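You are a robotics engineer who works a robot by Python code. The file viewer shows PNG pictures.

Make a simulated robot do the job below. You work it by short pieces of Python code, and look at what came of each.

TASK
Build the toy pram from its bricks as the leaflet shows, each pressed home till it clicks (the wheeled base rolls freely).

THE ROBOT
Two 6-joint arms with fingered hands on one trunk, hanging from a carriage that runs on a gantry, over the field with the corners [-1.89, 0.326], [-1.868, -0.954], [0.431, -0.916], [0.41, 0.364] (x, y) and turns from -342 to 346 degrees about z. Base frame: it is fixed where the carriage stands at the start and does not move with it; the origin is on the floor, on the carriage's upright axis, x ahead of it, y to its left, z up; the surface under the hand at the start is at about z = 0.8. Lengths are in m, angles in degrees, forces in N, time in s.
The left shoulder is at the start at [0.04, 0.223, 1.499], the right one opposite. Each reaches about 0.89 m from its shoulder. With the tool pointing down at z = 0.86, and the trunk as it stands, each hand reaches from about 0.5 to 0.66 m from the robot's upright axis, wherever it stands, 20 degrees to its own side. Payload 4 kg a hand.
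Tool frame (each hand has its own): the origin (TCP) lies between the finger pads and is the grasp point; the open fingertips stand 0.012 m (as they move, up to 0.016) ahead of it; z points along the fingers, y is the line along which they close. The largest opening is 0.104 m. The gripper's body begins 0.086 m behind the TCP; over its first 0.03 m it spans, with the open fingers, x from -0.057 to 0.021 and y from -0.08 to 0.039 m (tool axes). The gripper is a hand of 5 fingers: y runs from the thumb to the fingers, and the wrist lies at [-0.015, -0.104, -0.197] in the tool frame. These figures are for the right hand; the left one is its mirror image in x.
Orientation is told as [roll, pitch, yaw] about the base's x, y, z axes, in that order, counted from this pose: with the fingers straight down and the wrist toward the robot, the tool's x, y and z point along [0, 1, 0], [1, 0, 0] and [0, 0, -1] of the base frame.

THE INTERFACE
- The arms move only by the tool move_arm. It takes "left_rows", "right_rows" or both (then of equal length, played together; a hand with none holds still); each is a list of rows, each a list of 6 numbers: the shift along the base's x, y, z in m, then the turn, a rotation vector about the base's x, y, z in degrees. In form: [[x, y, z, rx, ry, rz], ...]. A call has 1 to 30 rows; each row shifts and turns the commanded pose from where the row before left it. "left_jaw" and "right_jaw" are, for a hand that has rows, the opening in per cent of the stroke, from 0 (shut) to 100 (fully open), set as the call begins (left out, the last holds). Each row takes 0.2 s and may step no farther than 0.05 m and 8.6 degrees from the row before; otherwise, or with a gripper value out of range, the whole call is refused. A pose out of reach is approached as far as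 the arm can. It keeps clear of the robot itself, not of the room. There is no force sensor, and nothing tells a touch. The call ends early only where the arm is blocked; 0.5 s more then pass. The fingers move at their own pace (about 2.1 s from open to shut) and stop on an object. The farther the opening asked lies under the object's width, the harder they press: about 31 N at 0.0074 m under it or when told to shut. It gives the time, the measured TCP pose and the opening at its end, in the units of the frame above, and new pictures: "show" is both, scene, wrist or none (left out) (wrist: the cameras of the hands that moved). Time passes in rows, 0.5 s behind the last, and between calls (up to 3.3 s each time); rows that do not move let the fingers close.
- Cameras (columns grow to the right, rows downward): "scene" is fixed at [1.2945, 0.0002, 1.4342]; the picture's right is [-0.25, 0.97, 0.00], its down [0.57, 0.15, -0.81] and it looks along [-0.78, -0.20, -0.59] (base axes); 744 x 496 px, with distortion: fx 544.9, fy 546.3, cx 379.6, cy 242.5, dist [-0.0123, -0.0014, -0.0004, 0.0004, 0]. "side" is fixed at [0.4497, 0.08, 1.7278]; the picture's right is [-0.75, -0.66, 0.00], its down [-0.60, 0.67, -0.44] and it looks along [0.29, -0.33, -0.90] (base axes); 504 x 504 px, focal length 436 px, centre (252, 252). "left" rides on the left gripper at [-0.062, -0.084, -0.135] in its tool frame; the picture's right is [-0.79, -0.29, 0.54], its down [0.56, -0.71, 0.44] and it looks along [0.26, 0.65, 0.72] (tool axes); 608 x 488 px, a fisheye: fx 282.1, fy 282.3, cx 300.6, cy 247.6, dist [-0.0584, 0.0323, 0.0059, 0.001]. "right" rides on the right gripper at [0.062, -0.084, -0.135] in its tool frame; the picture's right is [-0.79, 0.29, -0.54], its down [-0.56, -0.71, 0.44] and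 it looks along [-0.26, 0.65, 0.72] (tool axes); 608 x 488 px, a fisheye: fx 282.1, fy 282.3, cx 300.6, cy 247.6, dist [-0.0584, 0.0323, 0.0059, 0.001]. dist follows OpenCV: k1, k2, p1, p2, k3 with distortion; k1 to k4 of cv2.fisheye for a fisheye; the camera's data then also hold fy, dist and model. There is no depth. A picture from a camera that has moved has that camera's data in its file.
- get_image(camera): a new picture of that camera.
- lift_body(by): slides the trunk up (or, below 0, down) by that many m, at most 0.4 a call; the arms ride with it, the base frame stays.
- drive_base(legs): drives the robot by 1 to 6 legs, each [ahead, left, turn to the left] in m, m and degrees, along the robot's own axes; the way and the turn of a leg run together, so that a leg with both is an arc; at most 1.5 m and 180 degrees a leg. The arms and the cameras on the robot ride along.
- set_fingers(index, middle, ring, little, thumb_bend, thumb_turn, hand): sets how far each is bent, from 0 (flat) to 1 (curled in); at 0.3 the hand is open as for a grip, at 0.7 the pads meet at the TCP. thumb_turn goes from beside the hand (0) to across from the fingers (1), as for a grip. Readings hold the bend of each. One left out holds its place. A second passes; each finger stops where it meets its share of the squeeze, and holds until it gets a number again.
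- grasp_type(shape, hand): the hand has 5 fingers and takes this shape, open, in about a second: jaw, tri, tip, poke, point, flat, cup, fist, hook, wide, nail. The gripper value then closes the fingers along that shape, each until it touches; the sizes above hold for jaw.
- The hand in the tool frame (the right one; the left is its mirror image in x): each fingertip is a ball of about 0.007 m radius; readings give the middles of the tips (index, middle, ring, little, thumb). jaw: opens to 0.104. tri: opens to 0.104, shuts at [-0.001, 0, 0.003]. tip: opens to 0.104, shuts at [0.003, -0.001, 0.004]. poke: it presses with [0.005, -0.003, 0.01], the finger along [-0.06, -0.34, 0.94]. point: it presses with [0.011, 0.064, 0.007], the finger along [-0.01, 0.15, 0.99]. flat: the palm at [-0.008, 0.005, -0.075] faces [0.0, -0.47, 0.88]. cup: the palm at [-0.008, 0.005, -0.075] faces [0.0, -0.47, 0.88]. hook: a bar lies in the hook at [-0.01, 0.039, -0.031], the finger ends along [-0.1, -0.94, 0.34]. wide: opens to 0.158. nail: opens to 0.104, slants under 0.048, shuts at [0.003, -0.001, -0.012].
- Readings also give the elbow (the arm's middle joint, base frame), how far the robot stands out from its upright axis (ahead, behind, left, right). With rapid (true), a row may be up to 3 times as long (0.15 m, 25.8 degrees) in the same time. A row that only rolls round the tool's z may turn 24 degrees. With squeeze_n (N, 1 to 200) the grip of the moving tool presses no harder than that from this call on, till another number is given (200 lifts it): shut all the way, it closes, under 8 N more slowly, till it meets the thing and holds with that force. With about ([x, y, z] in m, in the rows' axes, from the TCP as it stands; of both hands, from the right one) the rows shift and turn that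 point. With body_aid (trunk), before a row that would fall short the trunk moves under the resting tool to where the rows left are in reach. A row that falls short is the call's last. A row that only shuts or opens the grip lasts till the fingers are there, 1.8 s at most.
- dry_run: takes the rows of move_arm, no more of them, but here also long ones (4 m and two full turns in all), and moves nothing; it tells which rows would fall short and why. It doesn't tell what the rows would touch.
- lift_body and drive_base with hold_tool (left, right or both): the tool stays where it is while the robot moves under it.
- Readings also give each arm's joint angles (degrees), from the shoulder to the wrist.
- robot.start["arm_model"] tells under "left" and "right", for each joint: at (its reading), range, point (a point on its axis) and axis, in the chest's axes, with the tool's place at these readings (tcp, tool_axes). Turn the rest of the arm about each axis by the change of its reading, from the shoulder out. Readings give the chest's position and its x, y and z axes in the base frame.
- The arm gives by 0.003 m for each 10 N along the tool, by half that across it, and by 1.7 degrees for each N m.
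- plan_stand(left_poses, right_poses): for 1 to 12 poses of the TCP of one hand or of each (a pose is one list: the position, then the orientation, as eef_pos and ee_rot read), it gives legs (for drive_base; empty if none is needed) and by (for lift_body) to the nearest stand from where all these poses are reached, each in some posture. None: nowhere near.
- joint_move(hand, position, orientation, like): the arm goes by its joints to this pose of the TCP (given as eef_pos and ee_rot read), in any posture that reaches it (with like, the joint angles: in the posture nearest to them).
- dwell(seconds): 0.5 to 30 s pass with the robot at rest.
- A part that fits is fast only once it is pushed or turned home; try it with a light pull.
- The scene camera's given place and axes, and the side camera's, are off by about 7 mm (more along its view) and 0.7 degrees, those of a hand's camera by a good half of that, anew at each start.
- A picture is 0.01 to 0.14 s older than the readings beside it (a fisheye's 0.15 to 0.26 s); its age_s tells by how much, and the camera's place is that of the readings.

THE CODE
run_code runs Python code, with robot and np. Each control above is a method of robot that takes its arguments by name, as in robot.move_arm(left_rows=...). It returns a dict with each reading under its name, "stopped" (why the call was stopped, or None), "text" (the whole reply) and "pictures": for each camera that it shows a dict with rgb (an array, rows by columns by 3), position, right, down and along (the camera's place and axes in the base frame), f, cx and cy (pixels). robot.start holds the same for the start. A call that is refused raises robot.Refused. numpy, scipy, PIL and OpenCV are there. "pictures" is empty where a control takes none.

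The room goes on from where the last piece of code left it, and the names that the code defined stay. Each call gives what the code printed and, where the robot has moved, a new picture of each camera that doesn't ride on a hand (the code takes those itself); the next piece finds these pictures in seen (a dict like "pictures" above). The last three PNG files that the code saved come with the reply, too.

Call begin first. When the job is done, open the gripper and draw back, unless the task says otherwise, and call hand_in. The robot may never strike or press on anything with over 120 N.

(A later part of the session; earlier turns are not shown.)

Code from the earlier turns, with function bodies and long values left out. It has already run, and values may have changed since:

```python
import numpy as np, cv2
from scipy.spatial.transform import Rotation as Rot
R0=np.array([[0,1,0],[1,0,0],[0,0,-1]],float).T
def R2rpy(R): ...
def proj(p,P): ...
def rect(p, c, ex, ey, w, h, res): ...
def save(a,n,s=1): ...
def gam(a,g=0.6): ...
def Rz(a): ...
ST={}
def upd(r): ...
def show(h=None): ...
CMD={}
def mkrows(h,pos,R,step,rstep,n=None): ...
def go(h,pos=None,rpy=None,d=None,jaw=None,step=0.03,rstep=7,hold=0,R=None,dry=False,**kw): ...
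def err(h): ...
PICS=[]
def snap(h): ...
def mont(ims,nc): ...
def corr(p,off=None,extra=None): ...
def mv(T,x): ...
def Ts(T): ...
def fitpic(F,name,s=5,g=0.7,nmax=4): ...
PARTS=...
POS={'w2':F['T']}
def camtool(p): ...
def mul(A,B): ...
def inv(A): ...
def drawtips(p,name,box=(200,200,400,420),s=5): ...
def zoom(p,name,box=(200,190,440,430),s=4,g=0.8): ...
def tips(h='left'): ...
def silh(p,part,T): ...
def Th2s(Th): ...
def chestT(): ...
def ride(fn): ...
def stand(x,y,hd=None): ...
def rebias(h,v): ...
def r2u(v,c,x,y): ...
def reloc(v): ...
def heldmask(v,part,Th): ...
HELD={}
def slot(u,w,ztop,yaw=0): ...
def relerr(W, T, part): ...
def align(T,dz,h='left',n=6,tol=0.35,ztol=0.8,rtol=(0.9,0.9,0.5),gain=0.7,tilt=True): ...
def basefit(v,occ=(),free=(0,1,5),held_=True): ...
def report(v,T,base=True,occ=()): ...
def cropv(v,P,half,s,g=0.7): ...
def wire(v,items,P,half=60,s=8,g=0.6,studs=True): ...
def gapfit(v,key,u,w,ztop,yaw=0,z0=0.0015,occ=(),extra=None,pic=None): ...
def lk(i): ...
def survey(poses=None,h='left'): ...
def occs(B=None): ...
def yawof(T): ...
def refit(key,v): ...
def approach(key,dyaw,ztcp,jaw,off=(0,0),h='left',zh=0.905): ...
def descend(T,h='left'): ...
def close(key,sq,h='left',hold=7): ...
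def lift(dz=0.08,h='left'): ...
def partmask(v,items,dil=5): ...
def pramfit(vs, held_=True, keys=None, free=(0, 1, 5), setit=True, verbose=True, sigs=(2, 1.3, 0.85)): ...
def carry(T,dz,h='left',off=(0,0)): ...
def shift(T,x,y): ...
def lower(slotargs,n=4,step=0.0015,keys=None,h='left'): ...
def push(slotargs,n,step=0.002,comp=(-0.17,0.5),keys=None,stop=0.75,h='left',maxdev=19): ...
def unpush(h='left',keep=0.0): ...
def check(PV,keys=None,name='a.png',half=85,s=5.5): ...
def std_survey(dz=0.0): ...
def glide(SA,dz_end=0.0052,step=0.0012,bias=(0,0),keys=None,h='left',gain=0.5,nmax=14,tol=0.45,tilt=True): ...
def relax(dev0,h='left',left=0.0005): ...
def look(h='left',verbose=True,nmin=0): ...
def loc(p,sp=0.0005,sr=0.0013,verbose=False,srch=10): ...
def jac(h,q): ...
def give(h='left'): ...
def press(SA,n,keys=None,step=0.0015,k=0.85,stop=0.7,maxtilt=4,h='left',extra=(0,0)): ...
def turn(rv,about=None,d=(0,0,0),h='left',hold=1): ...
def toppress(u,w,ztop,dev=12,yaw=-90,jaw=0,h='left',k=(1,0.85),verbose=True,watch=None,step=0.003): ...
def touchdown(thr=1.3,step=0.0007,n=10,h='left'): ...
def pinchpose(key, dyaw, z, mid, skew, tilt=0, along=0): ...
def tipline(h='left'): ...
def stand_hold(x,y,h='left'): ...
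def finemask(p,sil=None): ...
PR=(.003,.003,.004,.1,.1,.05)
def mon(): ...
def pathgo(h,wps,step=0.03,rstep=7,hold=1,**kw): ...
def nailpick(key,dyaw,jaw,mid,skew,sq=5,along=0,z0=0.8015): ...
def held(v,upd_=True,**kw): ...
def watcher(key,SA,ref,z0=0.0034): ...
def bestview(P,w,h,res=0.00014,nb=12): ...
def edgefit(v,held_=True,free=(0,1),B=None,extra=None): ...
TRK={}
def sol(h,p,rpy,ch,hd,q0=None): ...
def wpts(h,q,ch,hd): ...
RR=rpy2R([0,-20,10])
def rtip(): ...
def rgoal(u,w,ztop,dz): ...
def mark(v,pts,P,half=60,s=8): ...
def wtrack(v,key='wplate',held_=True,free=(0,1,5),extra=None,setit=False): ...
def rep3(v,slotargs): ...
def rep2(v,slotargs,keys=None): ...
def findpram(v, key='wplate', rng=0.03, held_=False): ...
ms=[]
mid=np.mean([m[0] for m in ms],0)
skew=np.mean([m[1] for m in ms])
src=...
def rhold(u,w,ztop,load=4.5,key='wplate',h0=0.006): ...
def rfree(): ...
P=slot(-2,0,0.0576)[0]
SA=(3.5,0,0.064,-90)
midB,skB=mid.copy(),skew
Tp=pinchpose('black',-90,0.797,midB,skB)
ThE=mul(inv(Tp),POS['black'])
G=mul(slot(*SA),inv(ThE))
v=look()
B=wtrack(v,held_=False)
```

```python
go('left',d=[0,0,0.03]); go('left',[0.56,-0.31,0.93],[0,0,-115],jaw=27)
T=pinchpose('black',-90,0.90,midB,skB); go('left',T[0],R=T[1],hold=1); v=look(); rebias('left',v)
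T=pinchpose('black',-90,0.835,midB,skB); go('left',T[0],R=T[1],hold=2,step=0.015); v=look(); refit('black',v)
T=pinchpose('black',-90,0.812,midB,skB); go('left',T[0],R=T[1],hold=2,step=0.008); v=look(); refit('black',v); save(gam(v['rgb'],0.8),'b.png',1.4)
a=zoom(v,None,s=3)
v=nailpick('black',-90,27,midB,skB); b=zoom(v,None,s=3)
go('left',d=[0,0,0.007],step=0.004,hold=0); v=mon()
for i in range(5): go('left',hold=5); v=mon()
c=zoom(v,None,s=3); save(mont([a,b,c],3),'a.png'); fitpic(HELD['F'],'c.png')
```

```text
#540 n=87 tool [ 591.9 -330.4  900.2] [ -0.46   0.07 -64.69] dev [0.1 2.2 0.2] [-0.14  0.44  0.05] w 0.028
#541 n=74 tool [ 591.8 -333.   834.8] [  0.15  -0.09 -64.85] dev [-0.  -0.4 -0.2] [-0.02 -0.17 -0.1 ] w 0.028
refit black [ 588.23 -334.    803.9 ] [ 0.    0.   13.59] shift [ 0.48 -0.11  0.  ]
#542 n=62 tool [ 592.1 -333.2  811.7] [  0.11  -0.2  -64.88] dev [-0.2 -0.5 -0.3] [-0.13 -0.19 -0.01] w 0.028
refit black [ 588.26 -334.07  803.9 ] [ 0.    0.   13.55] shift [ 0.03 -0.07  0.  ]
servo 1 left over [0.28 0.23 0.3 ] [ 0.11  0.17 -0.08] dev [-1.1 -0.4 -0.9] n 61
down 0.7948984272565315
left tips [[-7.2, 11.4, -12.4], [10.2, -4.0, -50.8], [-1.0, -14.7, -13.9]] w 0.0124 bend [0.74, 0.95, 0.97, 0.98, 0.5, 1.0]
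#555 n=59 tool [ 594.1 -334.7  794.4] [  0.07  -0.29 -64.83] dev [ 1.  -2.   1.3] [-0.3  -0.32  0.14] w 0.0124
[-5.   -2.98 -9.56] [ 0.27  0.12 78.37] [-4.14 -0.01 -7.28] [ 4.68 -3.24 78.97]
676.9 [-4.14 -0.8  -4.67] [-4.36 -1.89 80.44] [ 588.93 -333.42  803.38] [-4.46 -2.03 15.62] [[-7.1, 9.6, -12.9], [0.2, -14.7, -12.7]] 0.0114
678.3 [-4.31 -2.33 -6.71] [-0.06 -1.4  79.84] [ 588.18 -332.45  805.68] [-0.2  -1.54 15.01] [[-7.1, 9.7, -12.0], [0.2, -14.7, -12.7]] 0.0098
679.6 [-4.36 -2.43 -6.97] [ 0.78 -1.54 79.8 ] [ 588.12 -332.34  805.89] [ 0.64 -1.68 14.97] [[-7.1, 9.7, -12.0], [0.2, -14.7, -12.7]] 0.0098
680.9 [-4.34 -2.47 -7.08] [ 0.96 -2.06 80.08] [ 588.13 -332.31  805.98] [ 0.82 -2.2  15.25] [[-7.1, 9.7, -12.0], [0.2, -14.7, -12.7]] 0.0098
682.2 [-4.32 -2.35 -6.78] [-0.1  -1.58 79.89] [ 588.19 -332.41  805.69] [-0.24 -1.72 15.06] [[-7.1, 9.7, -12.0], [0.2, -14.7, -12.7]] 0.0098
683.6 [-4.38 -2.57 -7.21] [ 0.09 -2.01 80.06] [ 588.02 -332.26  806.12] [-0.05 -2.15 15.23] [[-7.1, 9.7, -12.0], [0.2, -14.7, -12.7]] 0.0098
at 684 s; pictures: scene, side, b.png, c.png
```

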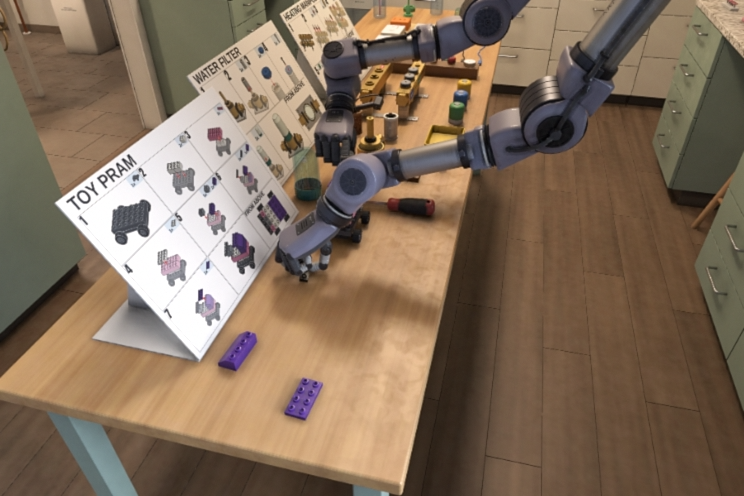

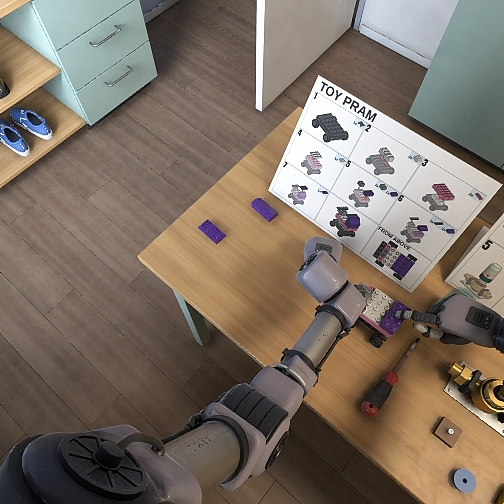

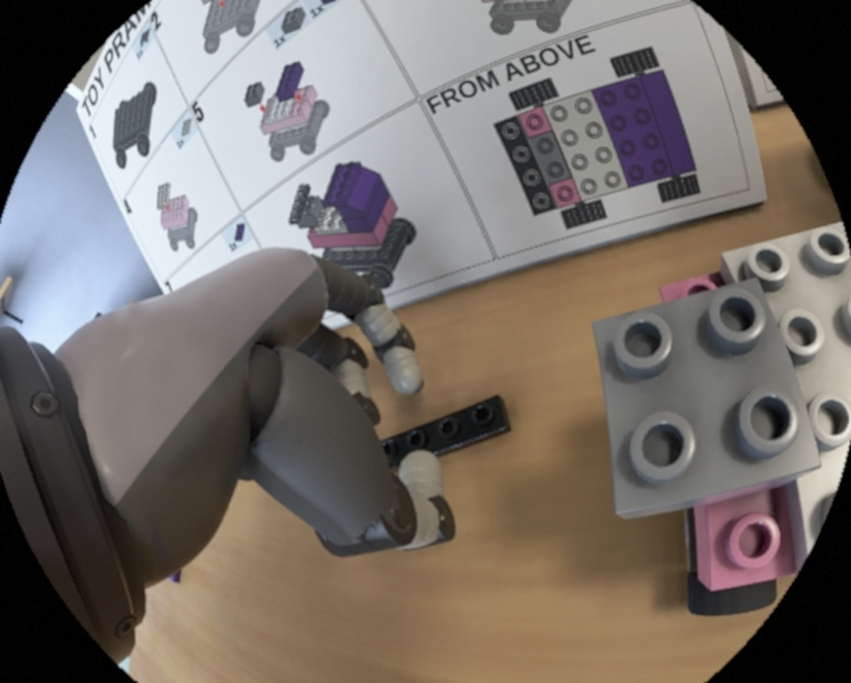

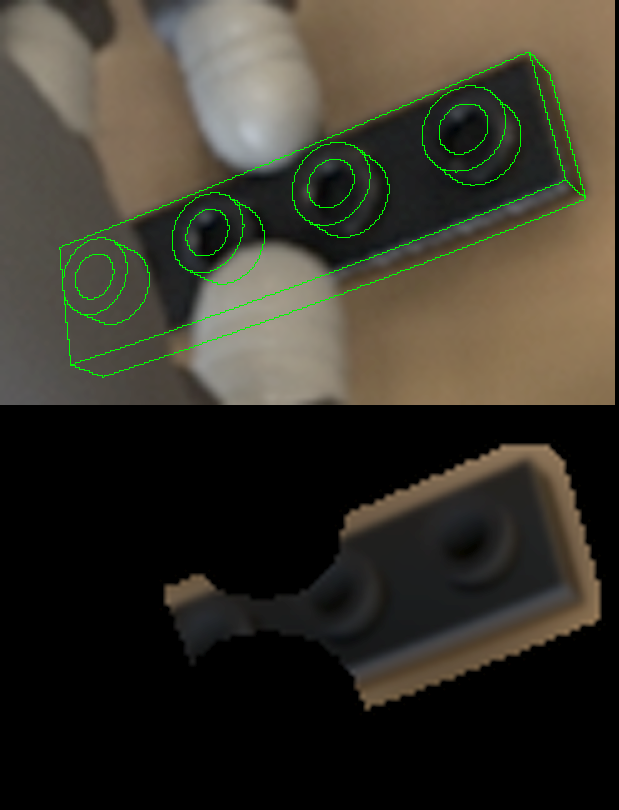

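```python
go('left',d=[0,0,0.005],step=0.003,hold=0); v=mon()
for i in range(3): go('left',hold=5); v=mon()
zoom(v,'a.png',s=4)
```

```text
684.6 [-4.76 -0.82 -2.24] [ 8.05 -7.73 81.98] [ 588.87 -334.01  805.93] [ 7.84 -7.85 17.19] [[-7.4, 9.1, -11.8], [-1.2, -13.7, -14.2]] 0.0097
686.0 [-4.6  -0.73 -1.88] [ 7.36 -8.66 81.93] [ 588.92 -333.8   805.41] [ 7.23 -8.79 17.14] [[-7.4, 9.1, -11.8], [-0.3, -13.7, -13.1]] 0.0089
687.5 [-4.52 -0.54 -1.51] [ 6.91 -8.5  81.83] [ 589.1  -333.91  805.03] [ 6.78 -8.62 17.04] [[-7.4, 9.1, -11.8], [-0.3, -13.7, -13.1]] 0.0089
689.2 [-4.42 -0.37 -1.13] [ 6.29 -8.64 81.79] [ 589.26 -334.05  804.65] [ 6.15 -8.75 17.  ] [[-7.4, 9.1, -11.8], [0.7, -13.6, -12.9]] 0.0089
at 689 s; pictures: scene, side, a.png
```

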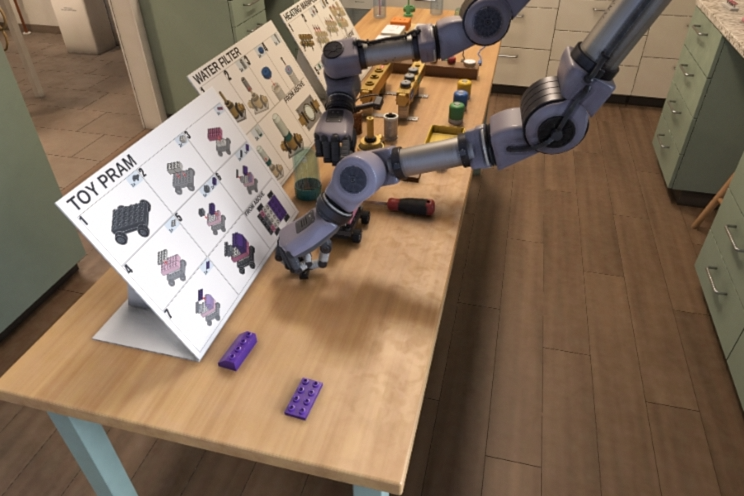

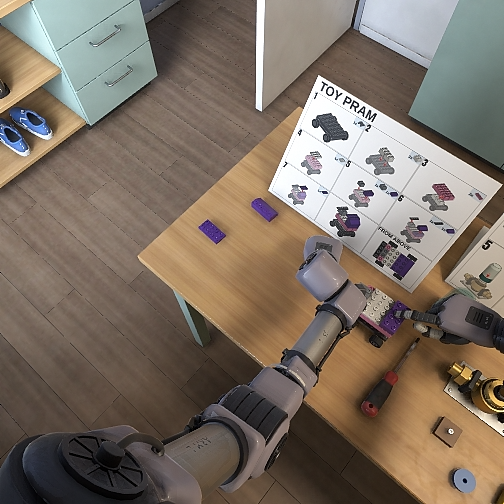

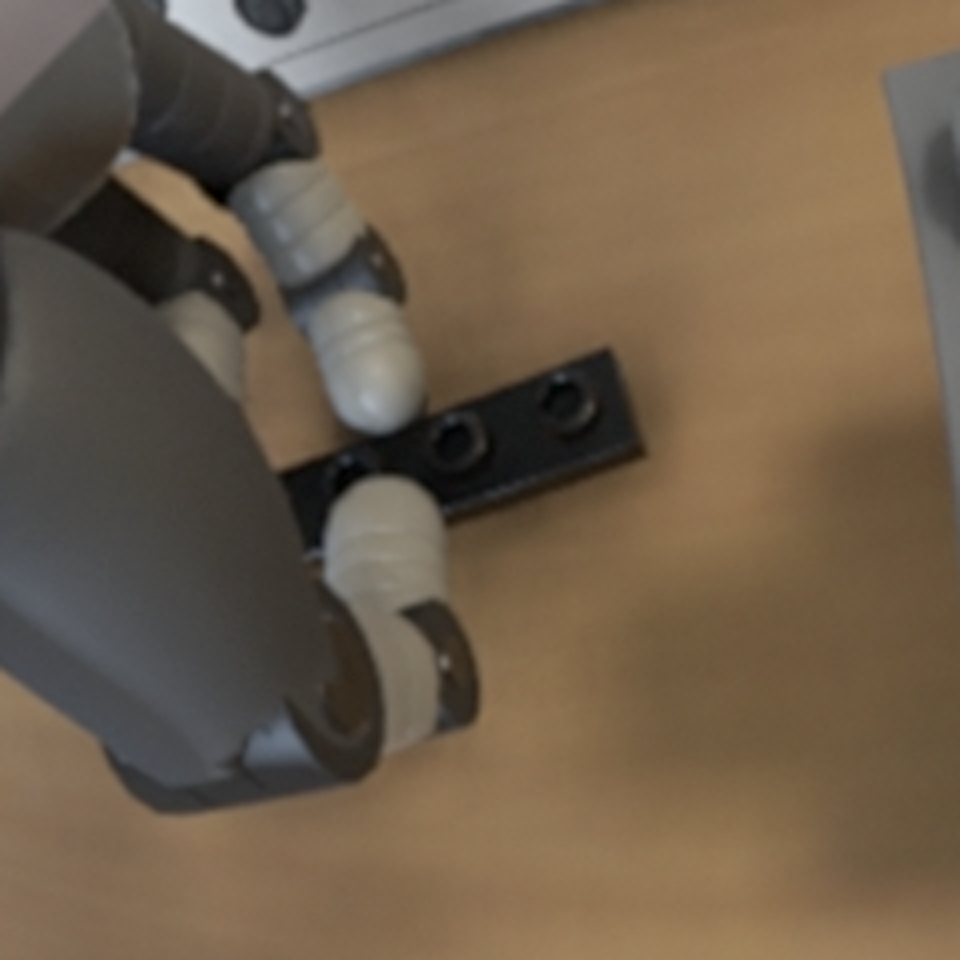

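```python
go('left',d=[0,0,0.006],step=0.003,hold=1); v=mon(); tips()
ids=[553,555,556,557,561,562,565,v['id']]
save(mont([zoom(PICS[i],None,box=(250,250,390,390),s=3.2,g=0.6) for i in ids],4),'a.png')
# the same, rectified onto the plane of the plate's top on the table
save(mont([gam(rect(loc(PICS[i]),np.array([0.580,-0.335,0.8039]),np.array([-1.,0,0]),np.array([0,1.,0]),0.07,0.05,0.00016),0.6) for i in ids],4),'b.png')
```

```text
690.0 [-4.01 -1.95 -4.4 ] [ 9.76 -8.89 77.85] [ 588.97 -332.74  813.37] [ 9.64 -9.05 13.01] [[-7.4, 9.1, -11.8], [-0.3, -14.4, -14.7]] 0.0087
left tips [[-7.4, 9.1, -11.8], [9.2, -2.3, -56.9], [-0.3, -14.4, -14.7]] w 0.0087 bend [0.74, 1.0, 1.0, 1.0, 0.5, 1.0]
at 690 s; pictures: scene, side, a.png, b.png
```

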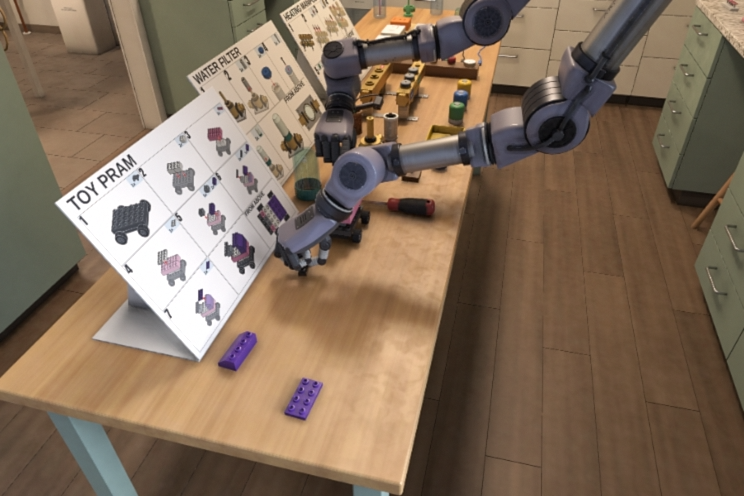

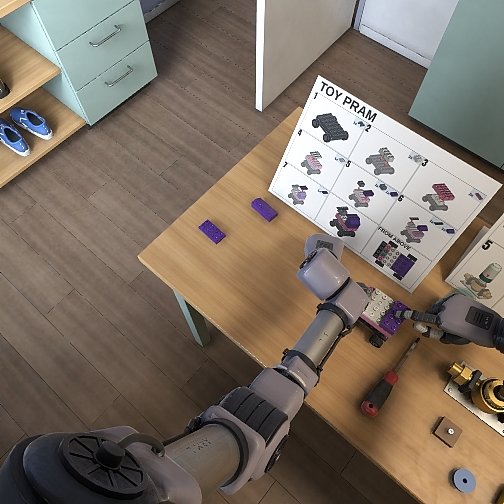

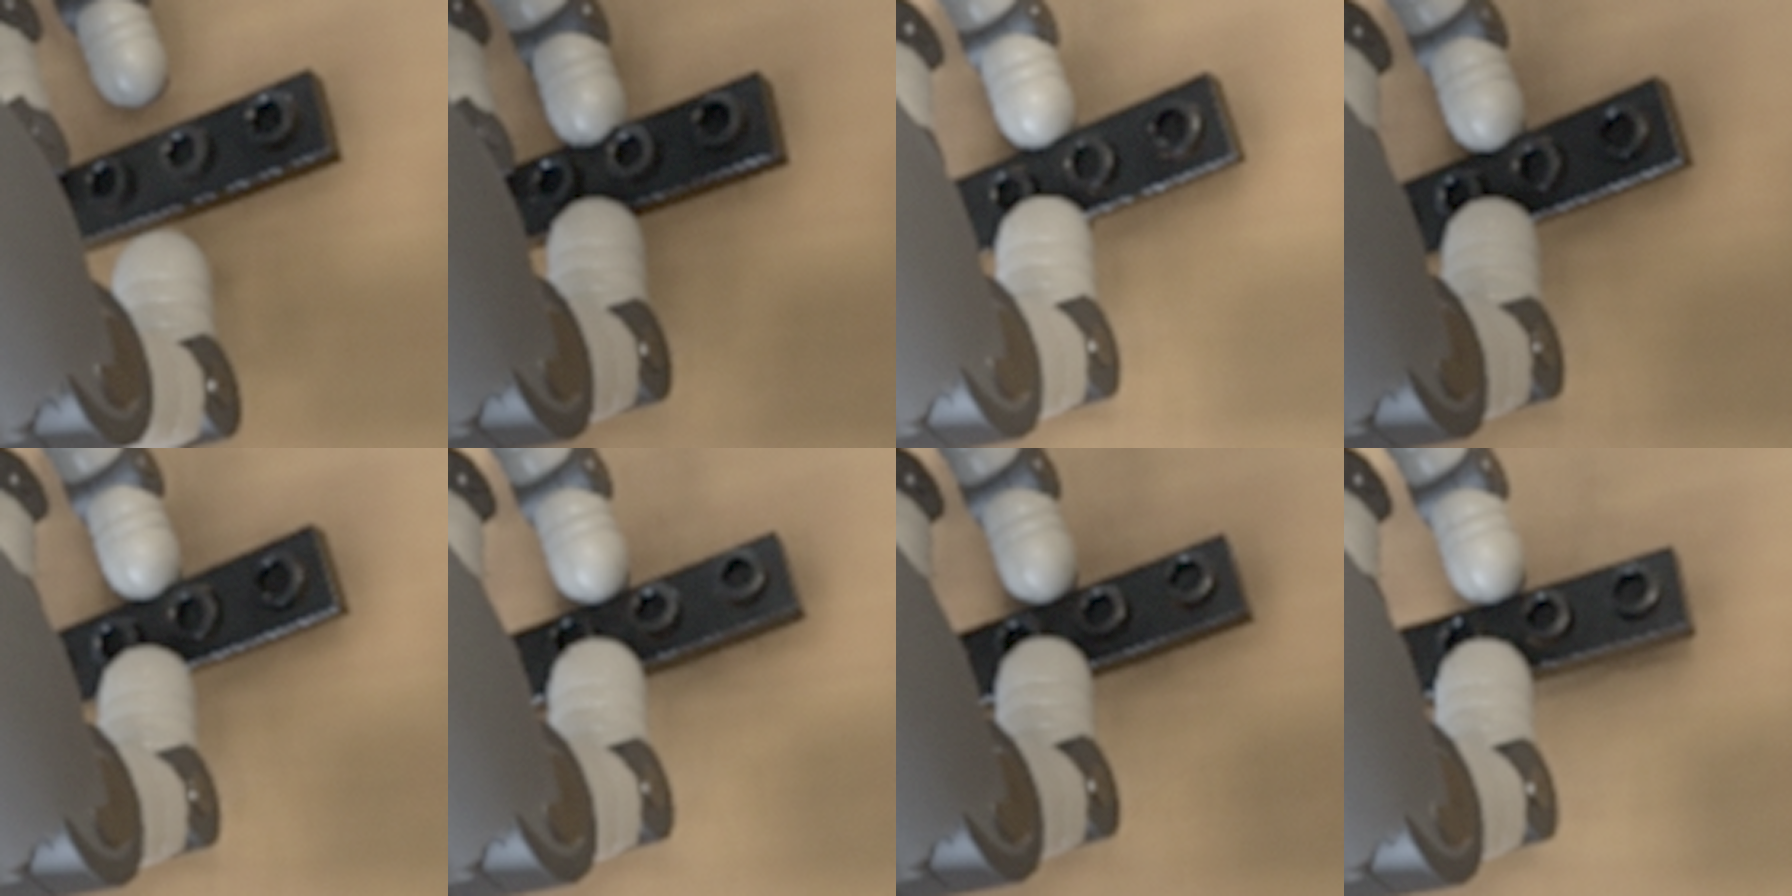

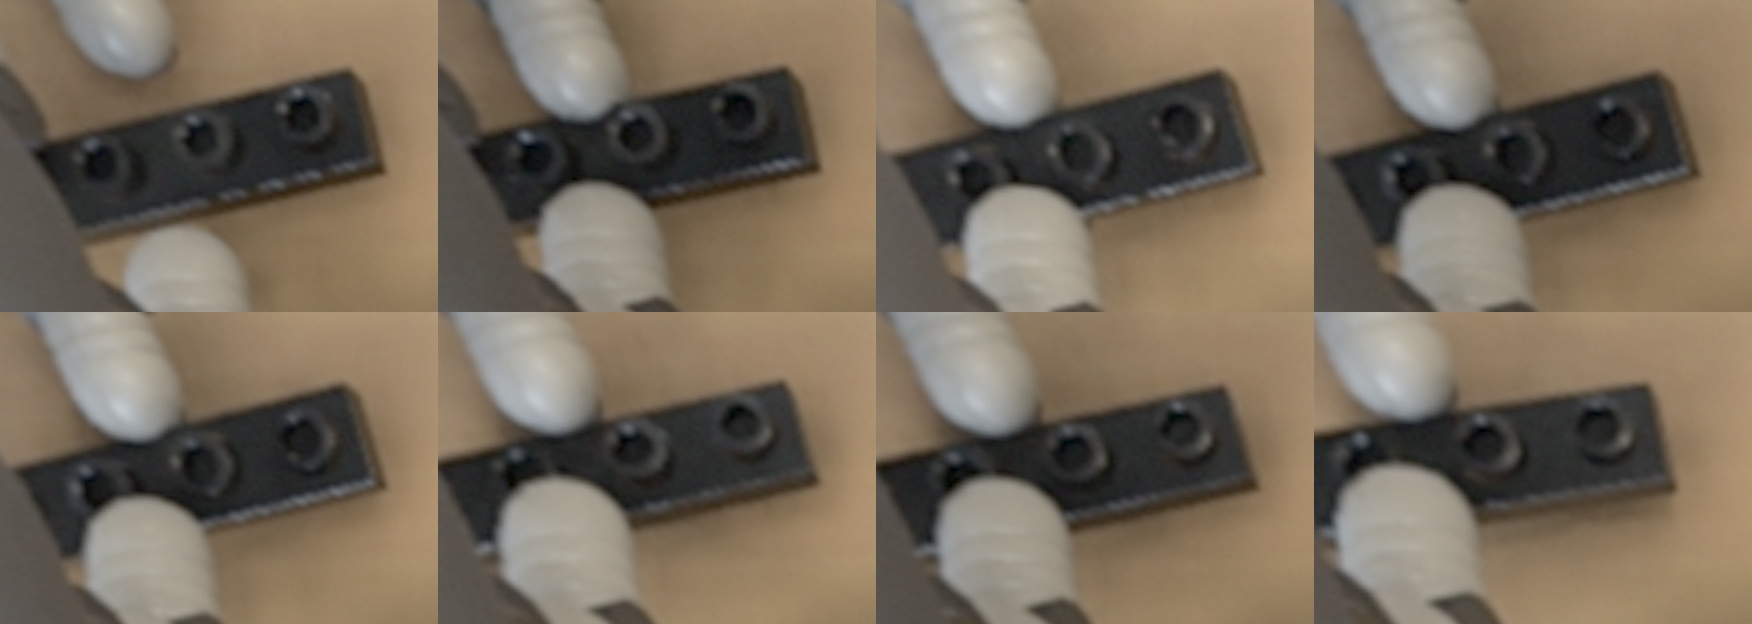

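```python
ims=[]
go('left',d=[0,0,0.005],step=0.003,hold=1); v=mon(); ims.append(v)
for i in range(3):
    p0,R_=CMD['left']; pathgo('left',[(p0+[0.02,0.015,0],Rz(-14)@R_),(p0,R_)],hold=3); v=mon(); ims.append(v)
save(mont([zoom(x,None,box=(250,250,390,390),s=3.2,g=0.6) for x in ims],4),'a.png'); fitpic(HELD['F'],'b.png')
```

```text
691.1 [-4.3  -2.86 -6.14] [10.87 -9.57 78.03] [ 588.21 -332.07  820.53] [10.78 -9.7  13.23] [[-7.4, 9.1, -11.8], [0.7, -13.6, -14.3]] 0.0087
692.6 [-4.36 -2.04 -4.37] [ 9.11 -9.95 81.57] [ 587.89 -332.88  820.87] [  9.27 -10.08  16.54] [[-7.4, 9.1, -11.8], [0.1, -14.0, -14.3]] 0.0088
694.1 [-4.75 -2.93 -5.87] [ 9.22 -8.63 81.36] [ 587.79 -332.14  822.12] [ 9.24 -8.89 16.14] [[-7.4, 9.1, -11.8], [0.2, -13.9, -12.7]] 0.0087
695.7 [-4.59 -2.45 -4.85] [ 9.31 -8.56 81.77] [ 588.13 -333.84  820.84] [ 9.2  -8.56 16.7 ] [[-7.4, 9.1, -11.8], [-1.4, -13.9, -12.6]] 0.0087
at 696 s; pictures: scene, side, a.png, b.png
```

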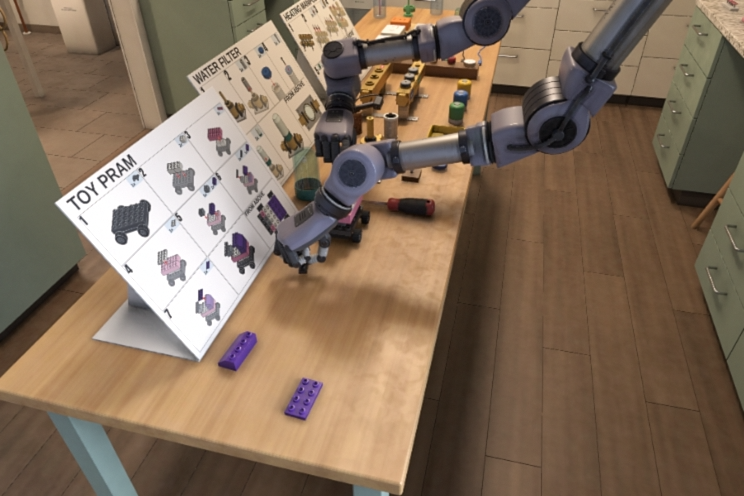

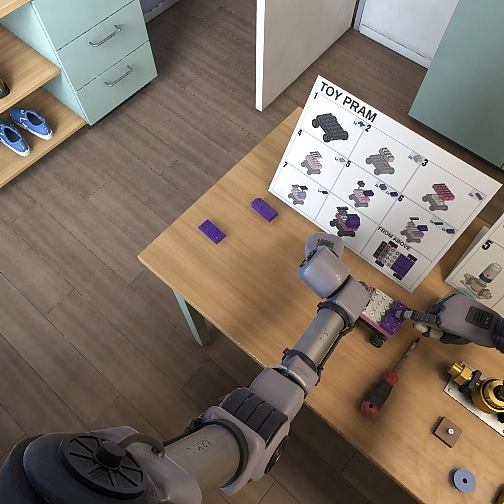

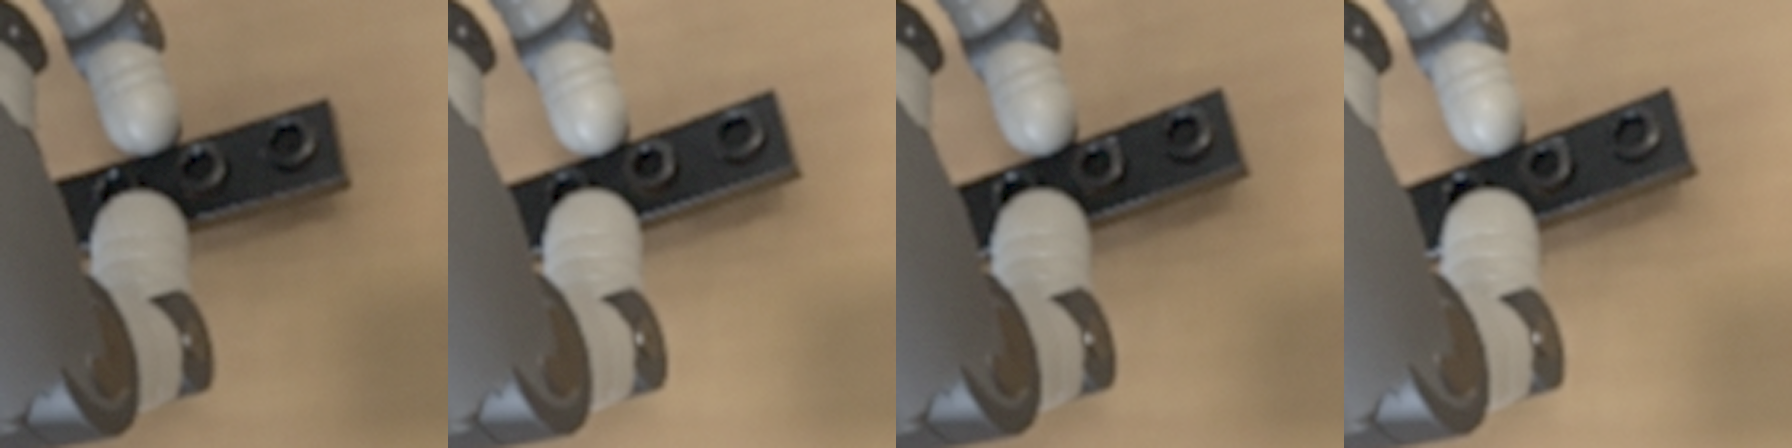

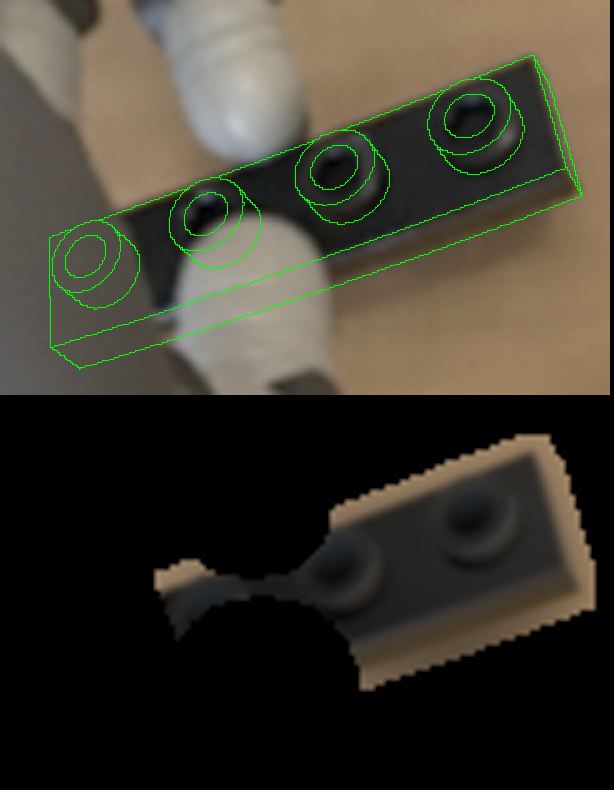

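```python
print(PR)
ThR=(np.array([-4.55,-2.45,-5.0])*1e-3,R0.T@Rot.from_euler('xyz',[9.2,-9.0,81.6],degrees=True).as_matrix()); print(Th2s(ThR))
HELD['Th']=ThR
G=mul(slot(*SA),inv(ThR)); print(G[0],R2rpy(G[1]))
p0,R_=CMD['left']; Rm=Rot.from_rotvec(0.55*Rot.from_matrix(G[1]@R_.T).as_rotvec()).as_matrix()@R_
wps=[(p0+[0,0.005,0.05],R_),(np.array([0.57,-0.315,0.925]),Rm),(G[0]+[0,0,0.028],G[1])]
rows=[]; keep=CMD['left']
for p,R in wps+[(G[0]+[0,0,0.012],G[1])]: rows+=mkrows('left',p,R,0.02,6.5); CMD['left']=(np.array(p,float),R)
CMD['left']=keep; t=robot.dry_run(left_rows=rows)['text']; print(len(rows),t)
if t.startswith('every row'):
    pathgo('left',wps,step=0.02,rstep=6.5,hold=0); go('left',G[0]+[0,0,0.012],R=G[1],step=0.006,hold=2)
    v=mon(); r=corr(snap('right')); rep2(v,SA,'trk')
    P=slot(*SA)[0]
    save(np.hstack([zoom(v,None,s=4),cropv(r,P,48,10)]),'a.png'); fitpic(HELD['F'],'b.png')
```

```text
(0.003, 0.003, 0.004, 0.1, 0.1, 0.05)
[-4.55 -2.45 -5.  ] [ 9.2 -9.  81.6]
[ 0.49855148 -0.31054185  0.88865597] [ -10.23951938   -7.7937549  -170.58475073]
22 every row is in reach
left fingertips at the last pose, as now bent (base frame): [[0.492, -0.305, 0.915], [0.512, -0.327, 0.954], [0.519, -0.344, 0.958], [0.525, -0.36, 0.959], [0.516, -0.308, 0.912]]
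702.0 [-5.36 -5.28 -8.33] [ 7.97 -6.33 80.19] [ 504.96 -307.22  908.66] [ -1.41   1.92 -90.91] [[-7.4, 9.1, -11.8], [0.2, -14.3, -13.3]] 0.008
#571 n8 rel [ 5.38  0.61 14.92] zlock 8.63 [ 3.8  2.5 -3.5] dev [ 0.6 -1.5 -0.3] inhand [-5.78 -5.72 -8.56] [ 6.92 -4.39 79.36] pram [-1.4 -1.1] 0.48
at 702 s; pictures: scene, side, a.png, b.png
```

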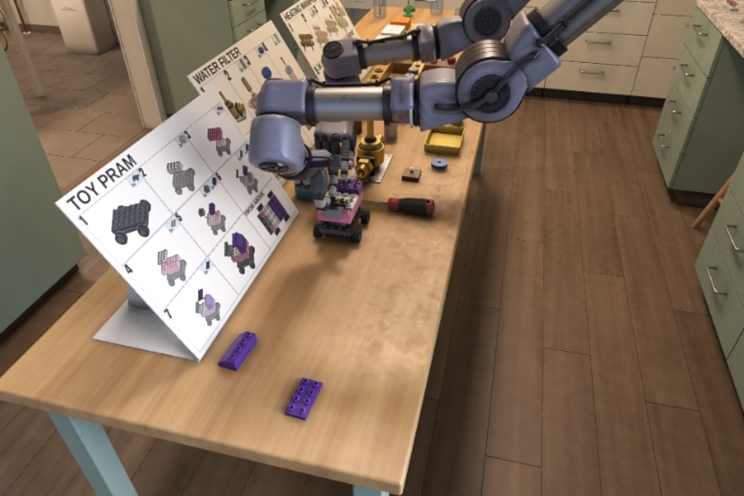

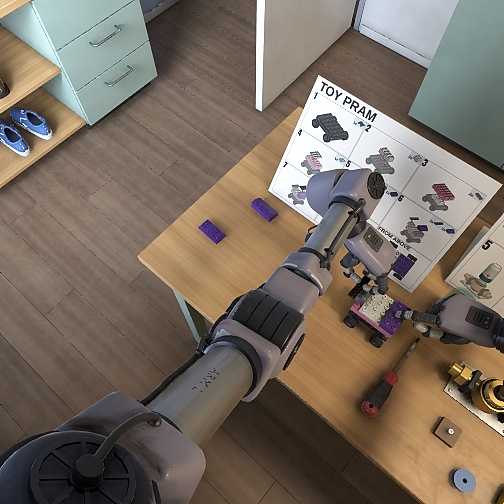

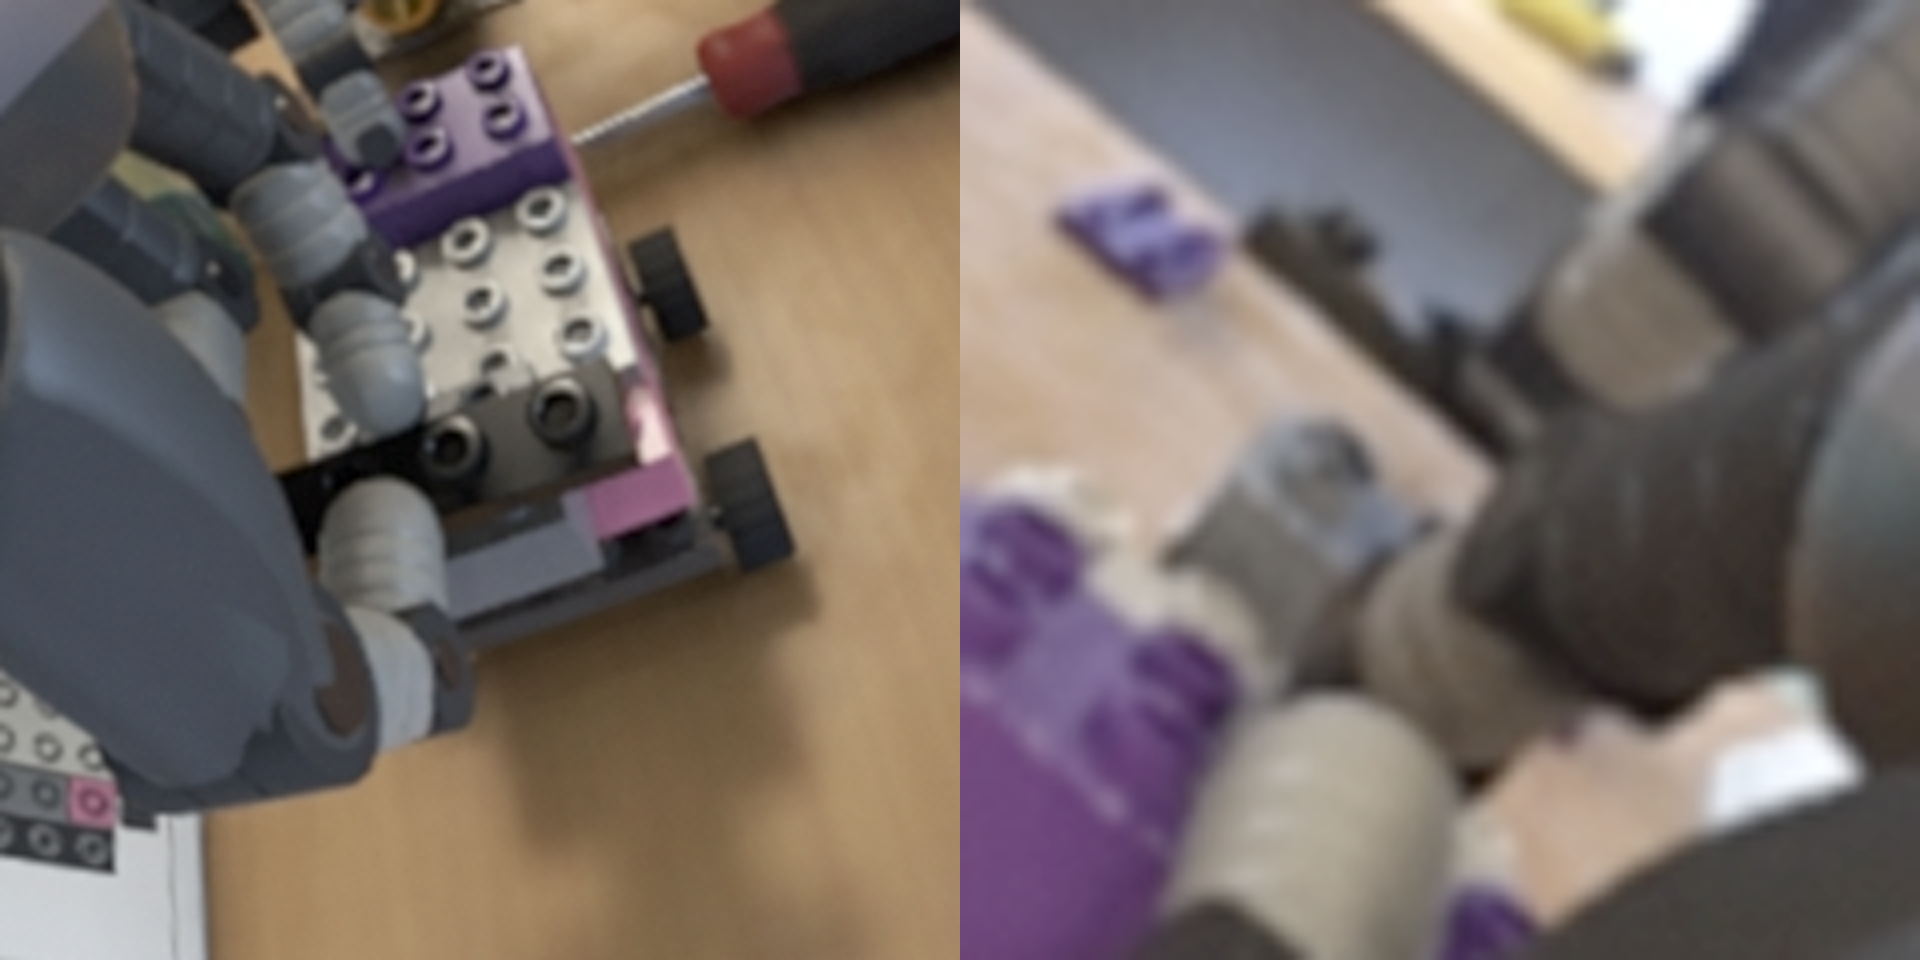

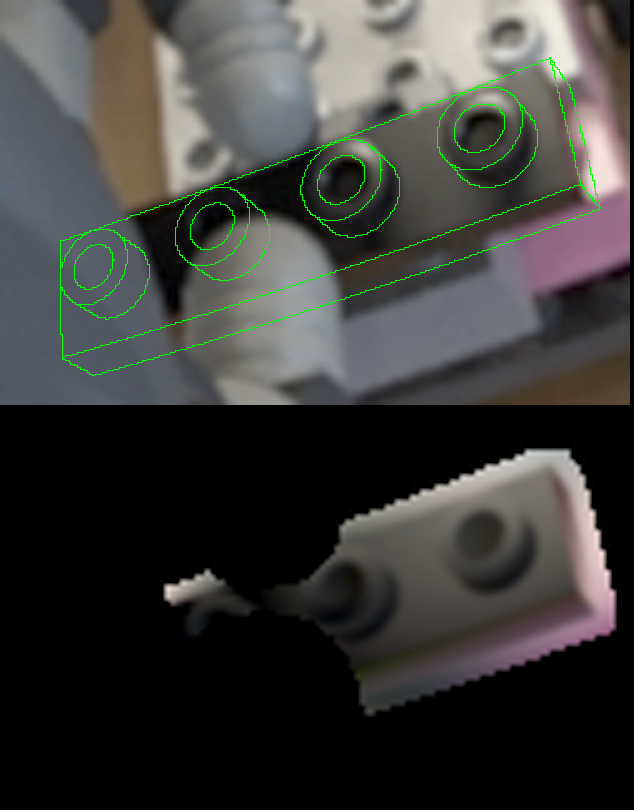

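```python
def wires(v,items,P,half,s,g=0.7):
    a=cropv(v,P,half,s,g).copy(); c=np.round(proj(v,P)[0]); px=lambda X:np.round(((proj(v,X)-c+half+.5)*s)*16).astype(np.int32)
    for part,T,col in items:
        ax,by,H=part['nx']*.008,part['ny']*.008,part['H']; W=lambda X:np.array(X,float)@T[1].T+T[0]
        for z in(0,-H): cv2.polylines(a,[px(W([[ax,by,z],[-ax,by,z],[-ax,-by,z],[ax,-by,z]]))],True,col,1,cv2.LINE_AA,4)
        for x in(ax,-ax):
            for y in(by,-by): cv2.polylines(a,[px(W([[x,y,0],[x,y,-H]]))],False,col,1,cv2.LINE_AA,4)
        t=np.linspace(0,2*np.pi,24)
        for i in range(part['nx']):
            for j in range(part['ny']-1 if part.get('slope') else 0,part['ny']):
                cv2.polylines(a,[px(W(np.c_[(i-(part['nx']-1)/2)*.016+.00475*np.cos(t),(j-(part['ny']-1)/2)*.016+.00475*np.sin(t),0*t+.0044]))],True,col,1,cv2.LINE_AA,4)
    return a
B=TRK['B']; print(Ts(B),Ts(POS['base']),v['e'])
rel=lambda s:mul(B,mul(inv(POS['base']),slot(*s)))
W=mul(v['tool'],ThR); its=[(PARTS['black'],W,(0,255,0)),(PARTS['grey'],rel((3,0,.0576,0)),(255,255,0)),(PARTS['pbrick'],rel((-2,0,.0576,90)),(0,255,255))]
save(np.hstack([wires(v,its,P,60,8),wires(r,its,P+[0,0.02,0],48,10)]),'a.png'); save(gam(r['rgb'],0.8),'b.png',1.5); print(r['position'])
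```

```text
[ 443.75 -308.55  830.  ] [0.   0.   1.52] [ 445.13 -307.5   830.  ] [0.   0.   1.04] [-0.66339794  0.27868882  0.37340404 -0.14325136 -1.81580136 -1.28049163]
[ 0.218  -0.2939  0.9668]
at 702 s; pictures: a.png, b.png
```

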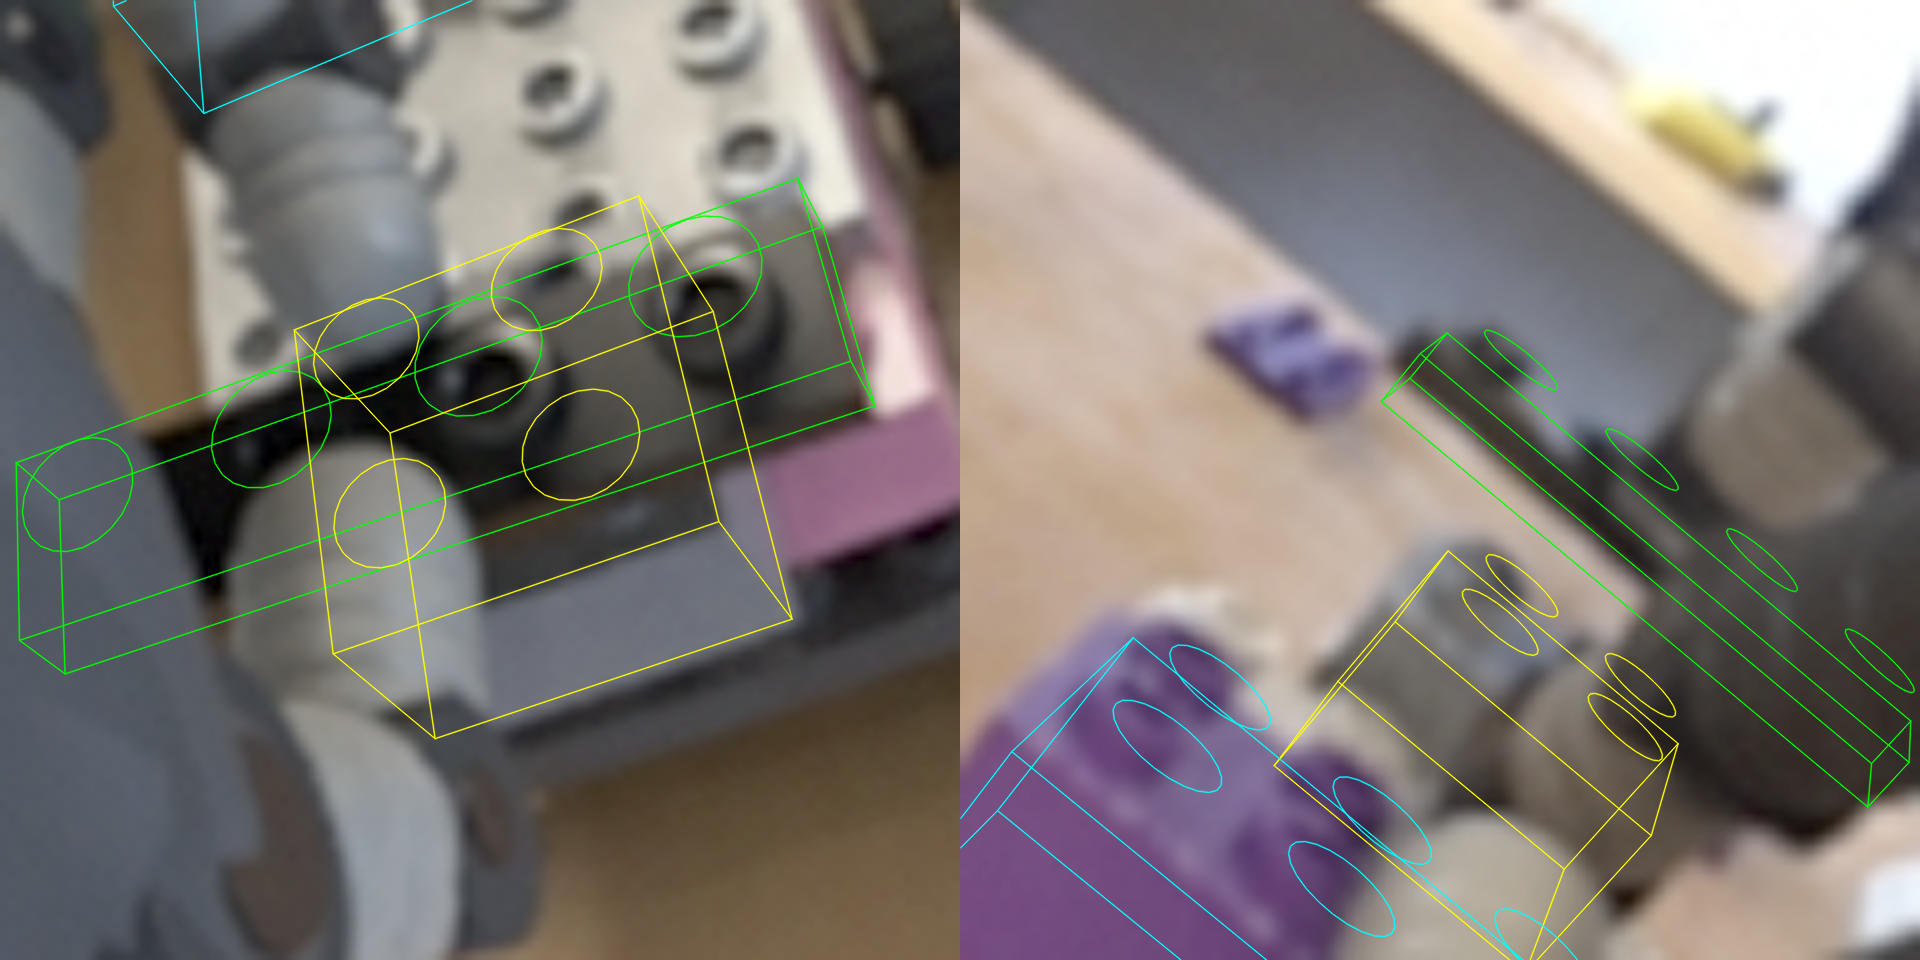

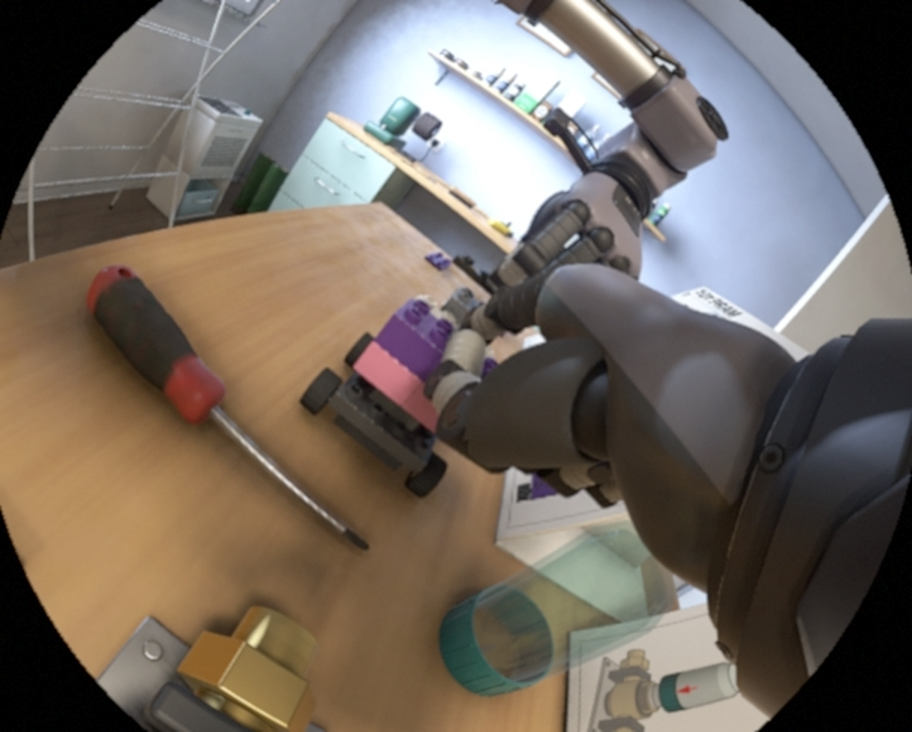

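```python
q=camtool(v['raw']); print(v['id'])
st_=np.array([[x,0,0.0044] for x in(-.024,-.008,.008)]); print(proj(q,st_@ThR[1].T+ThR[0]),proj(v,st_@W[1].T+W[0]),proj(v,P))
Pq=ThR[0]+[-0.01,0,0]
save(mont([wires(camtool(PICS[i]),[(PARTS['black'],ThR,(0,255,0))],Pq,50,8,0.55) for i in (569,570,571)],2),'a.png')
print([ (i,PICS[i]['cam'],PICS[i].get('age_s')) for i in range(566,len(PICS))])
```

```text
571
[[338.30252732 288.88258844]
 [311.16428423 298.89063464]
 [285.27038857 308.02319848]] [[338.30252732 288.88258844]
 [311.16428423 298.89063464]
 [285.27038857 308.02319848]] [[311.75626647 314.52961894]]
[(566, 'left', 0.195), (567, 'left', 0.21), (568, 'left', 0.191), (569, 'left', 0.188), (570, 'left', 0.185), (571, 'left', 0.188), (572, 'right', 0.172)]
at 702 s; pictures: a.png
```

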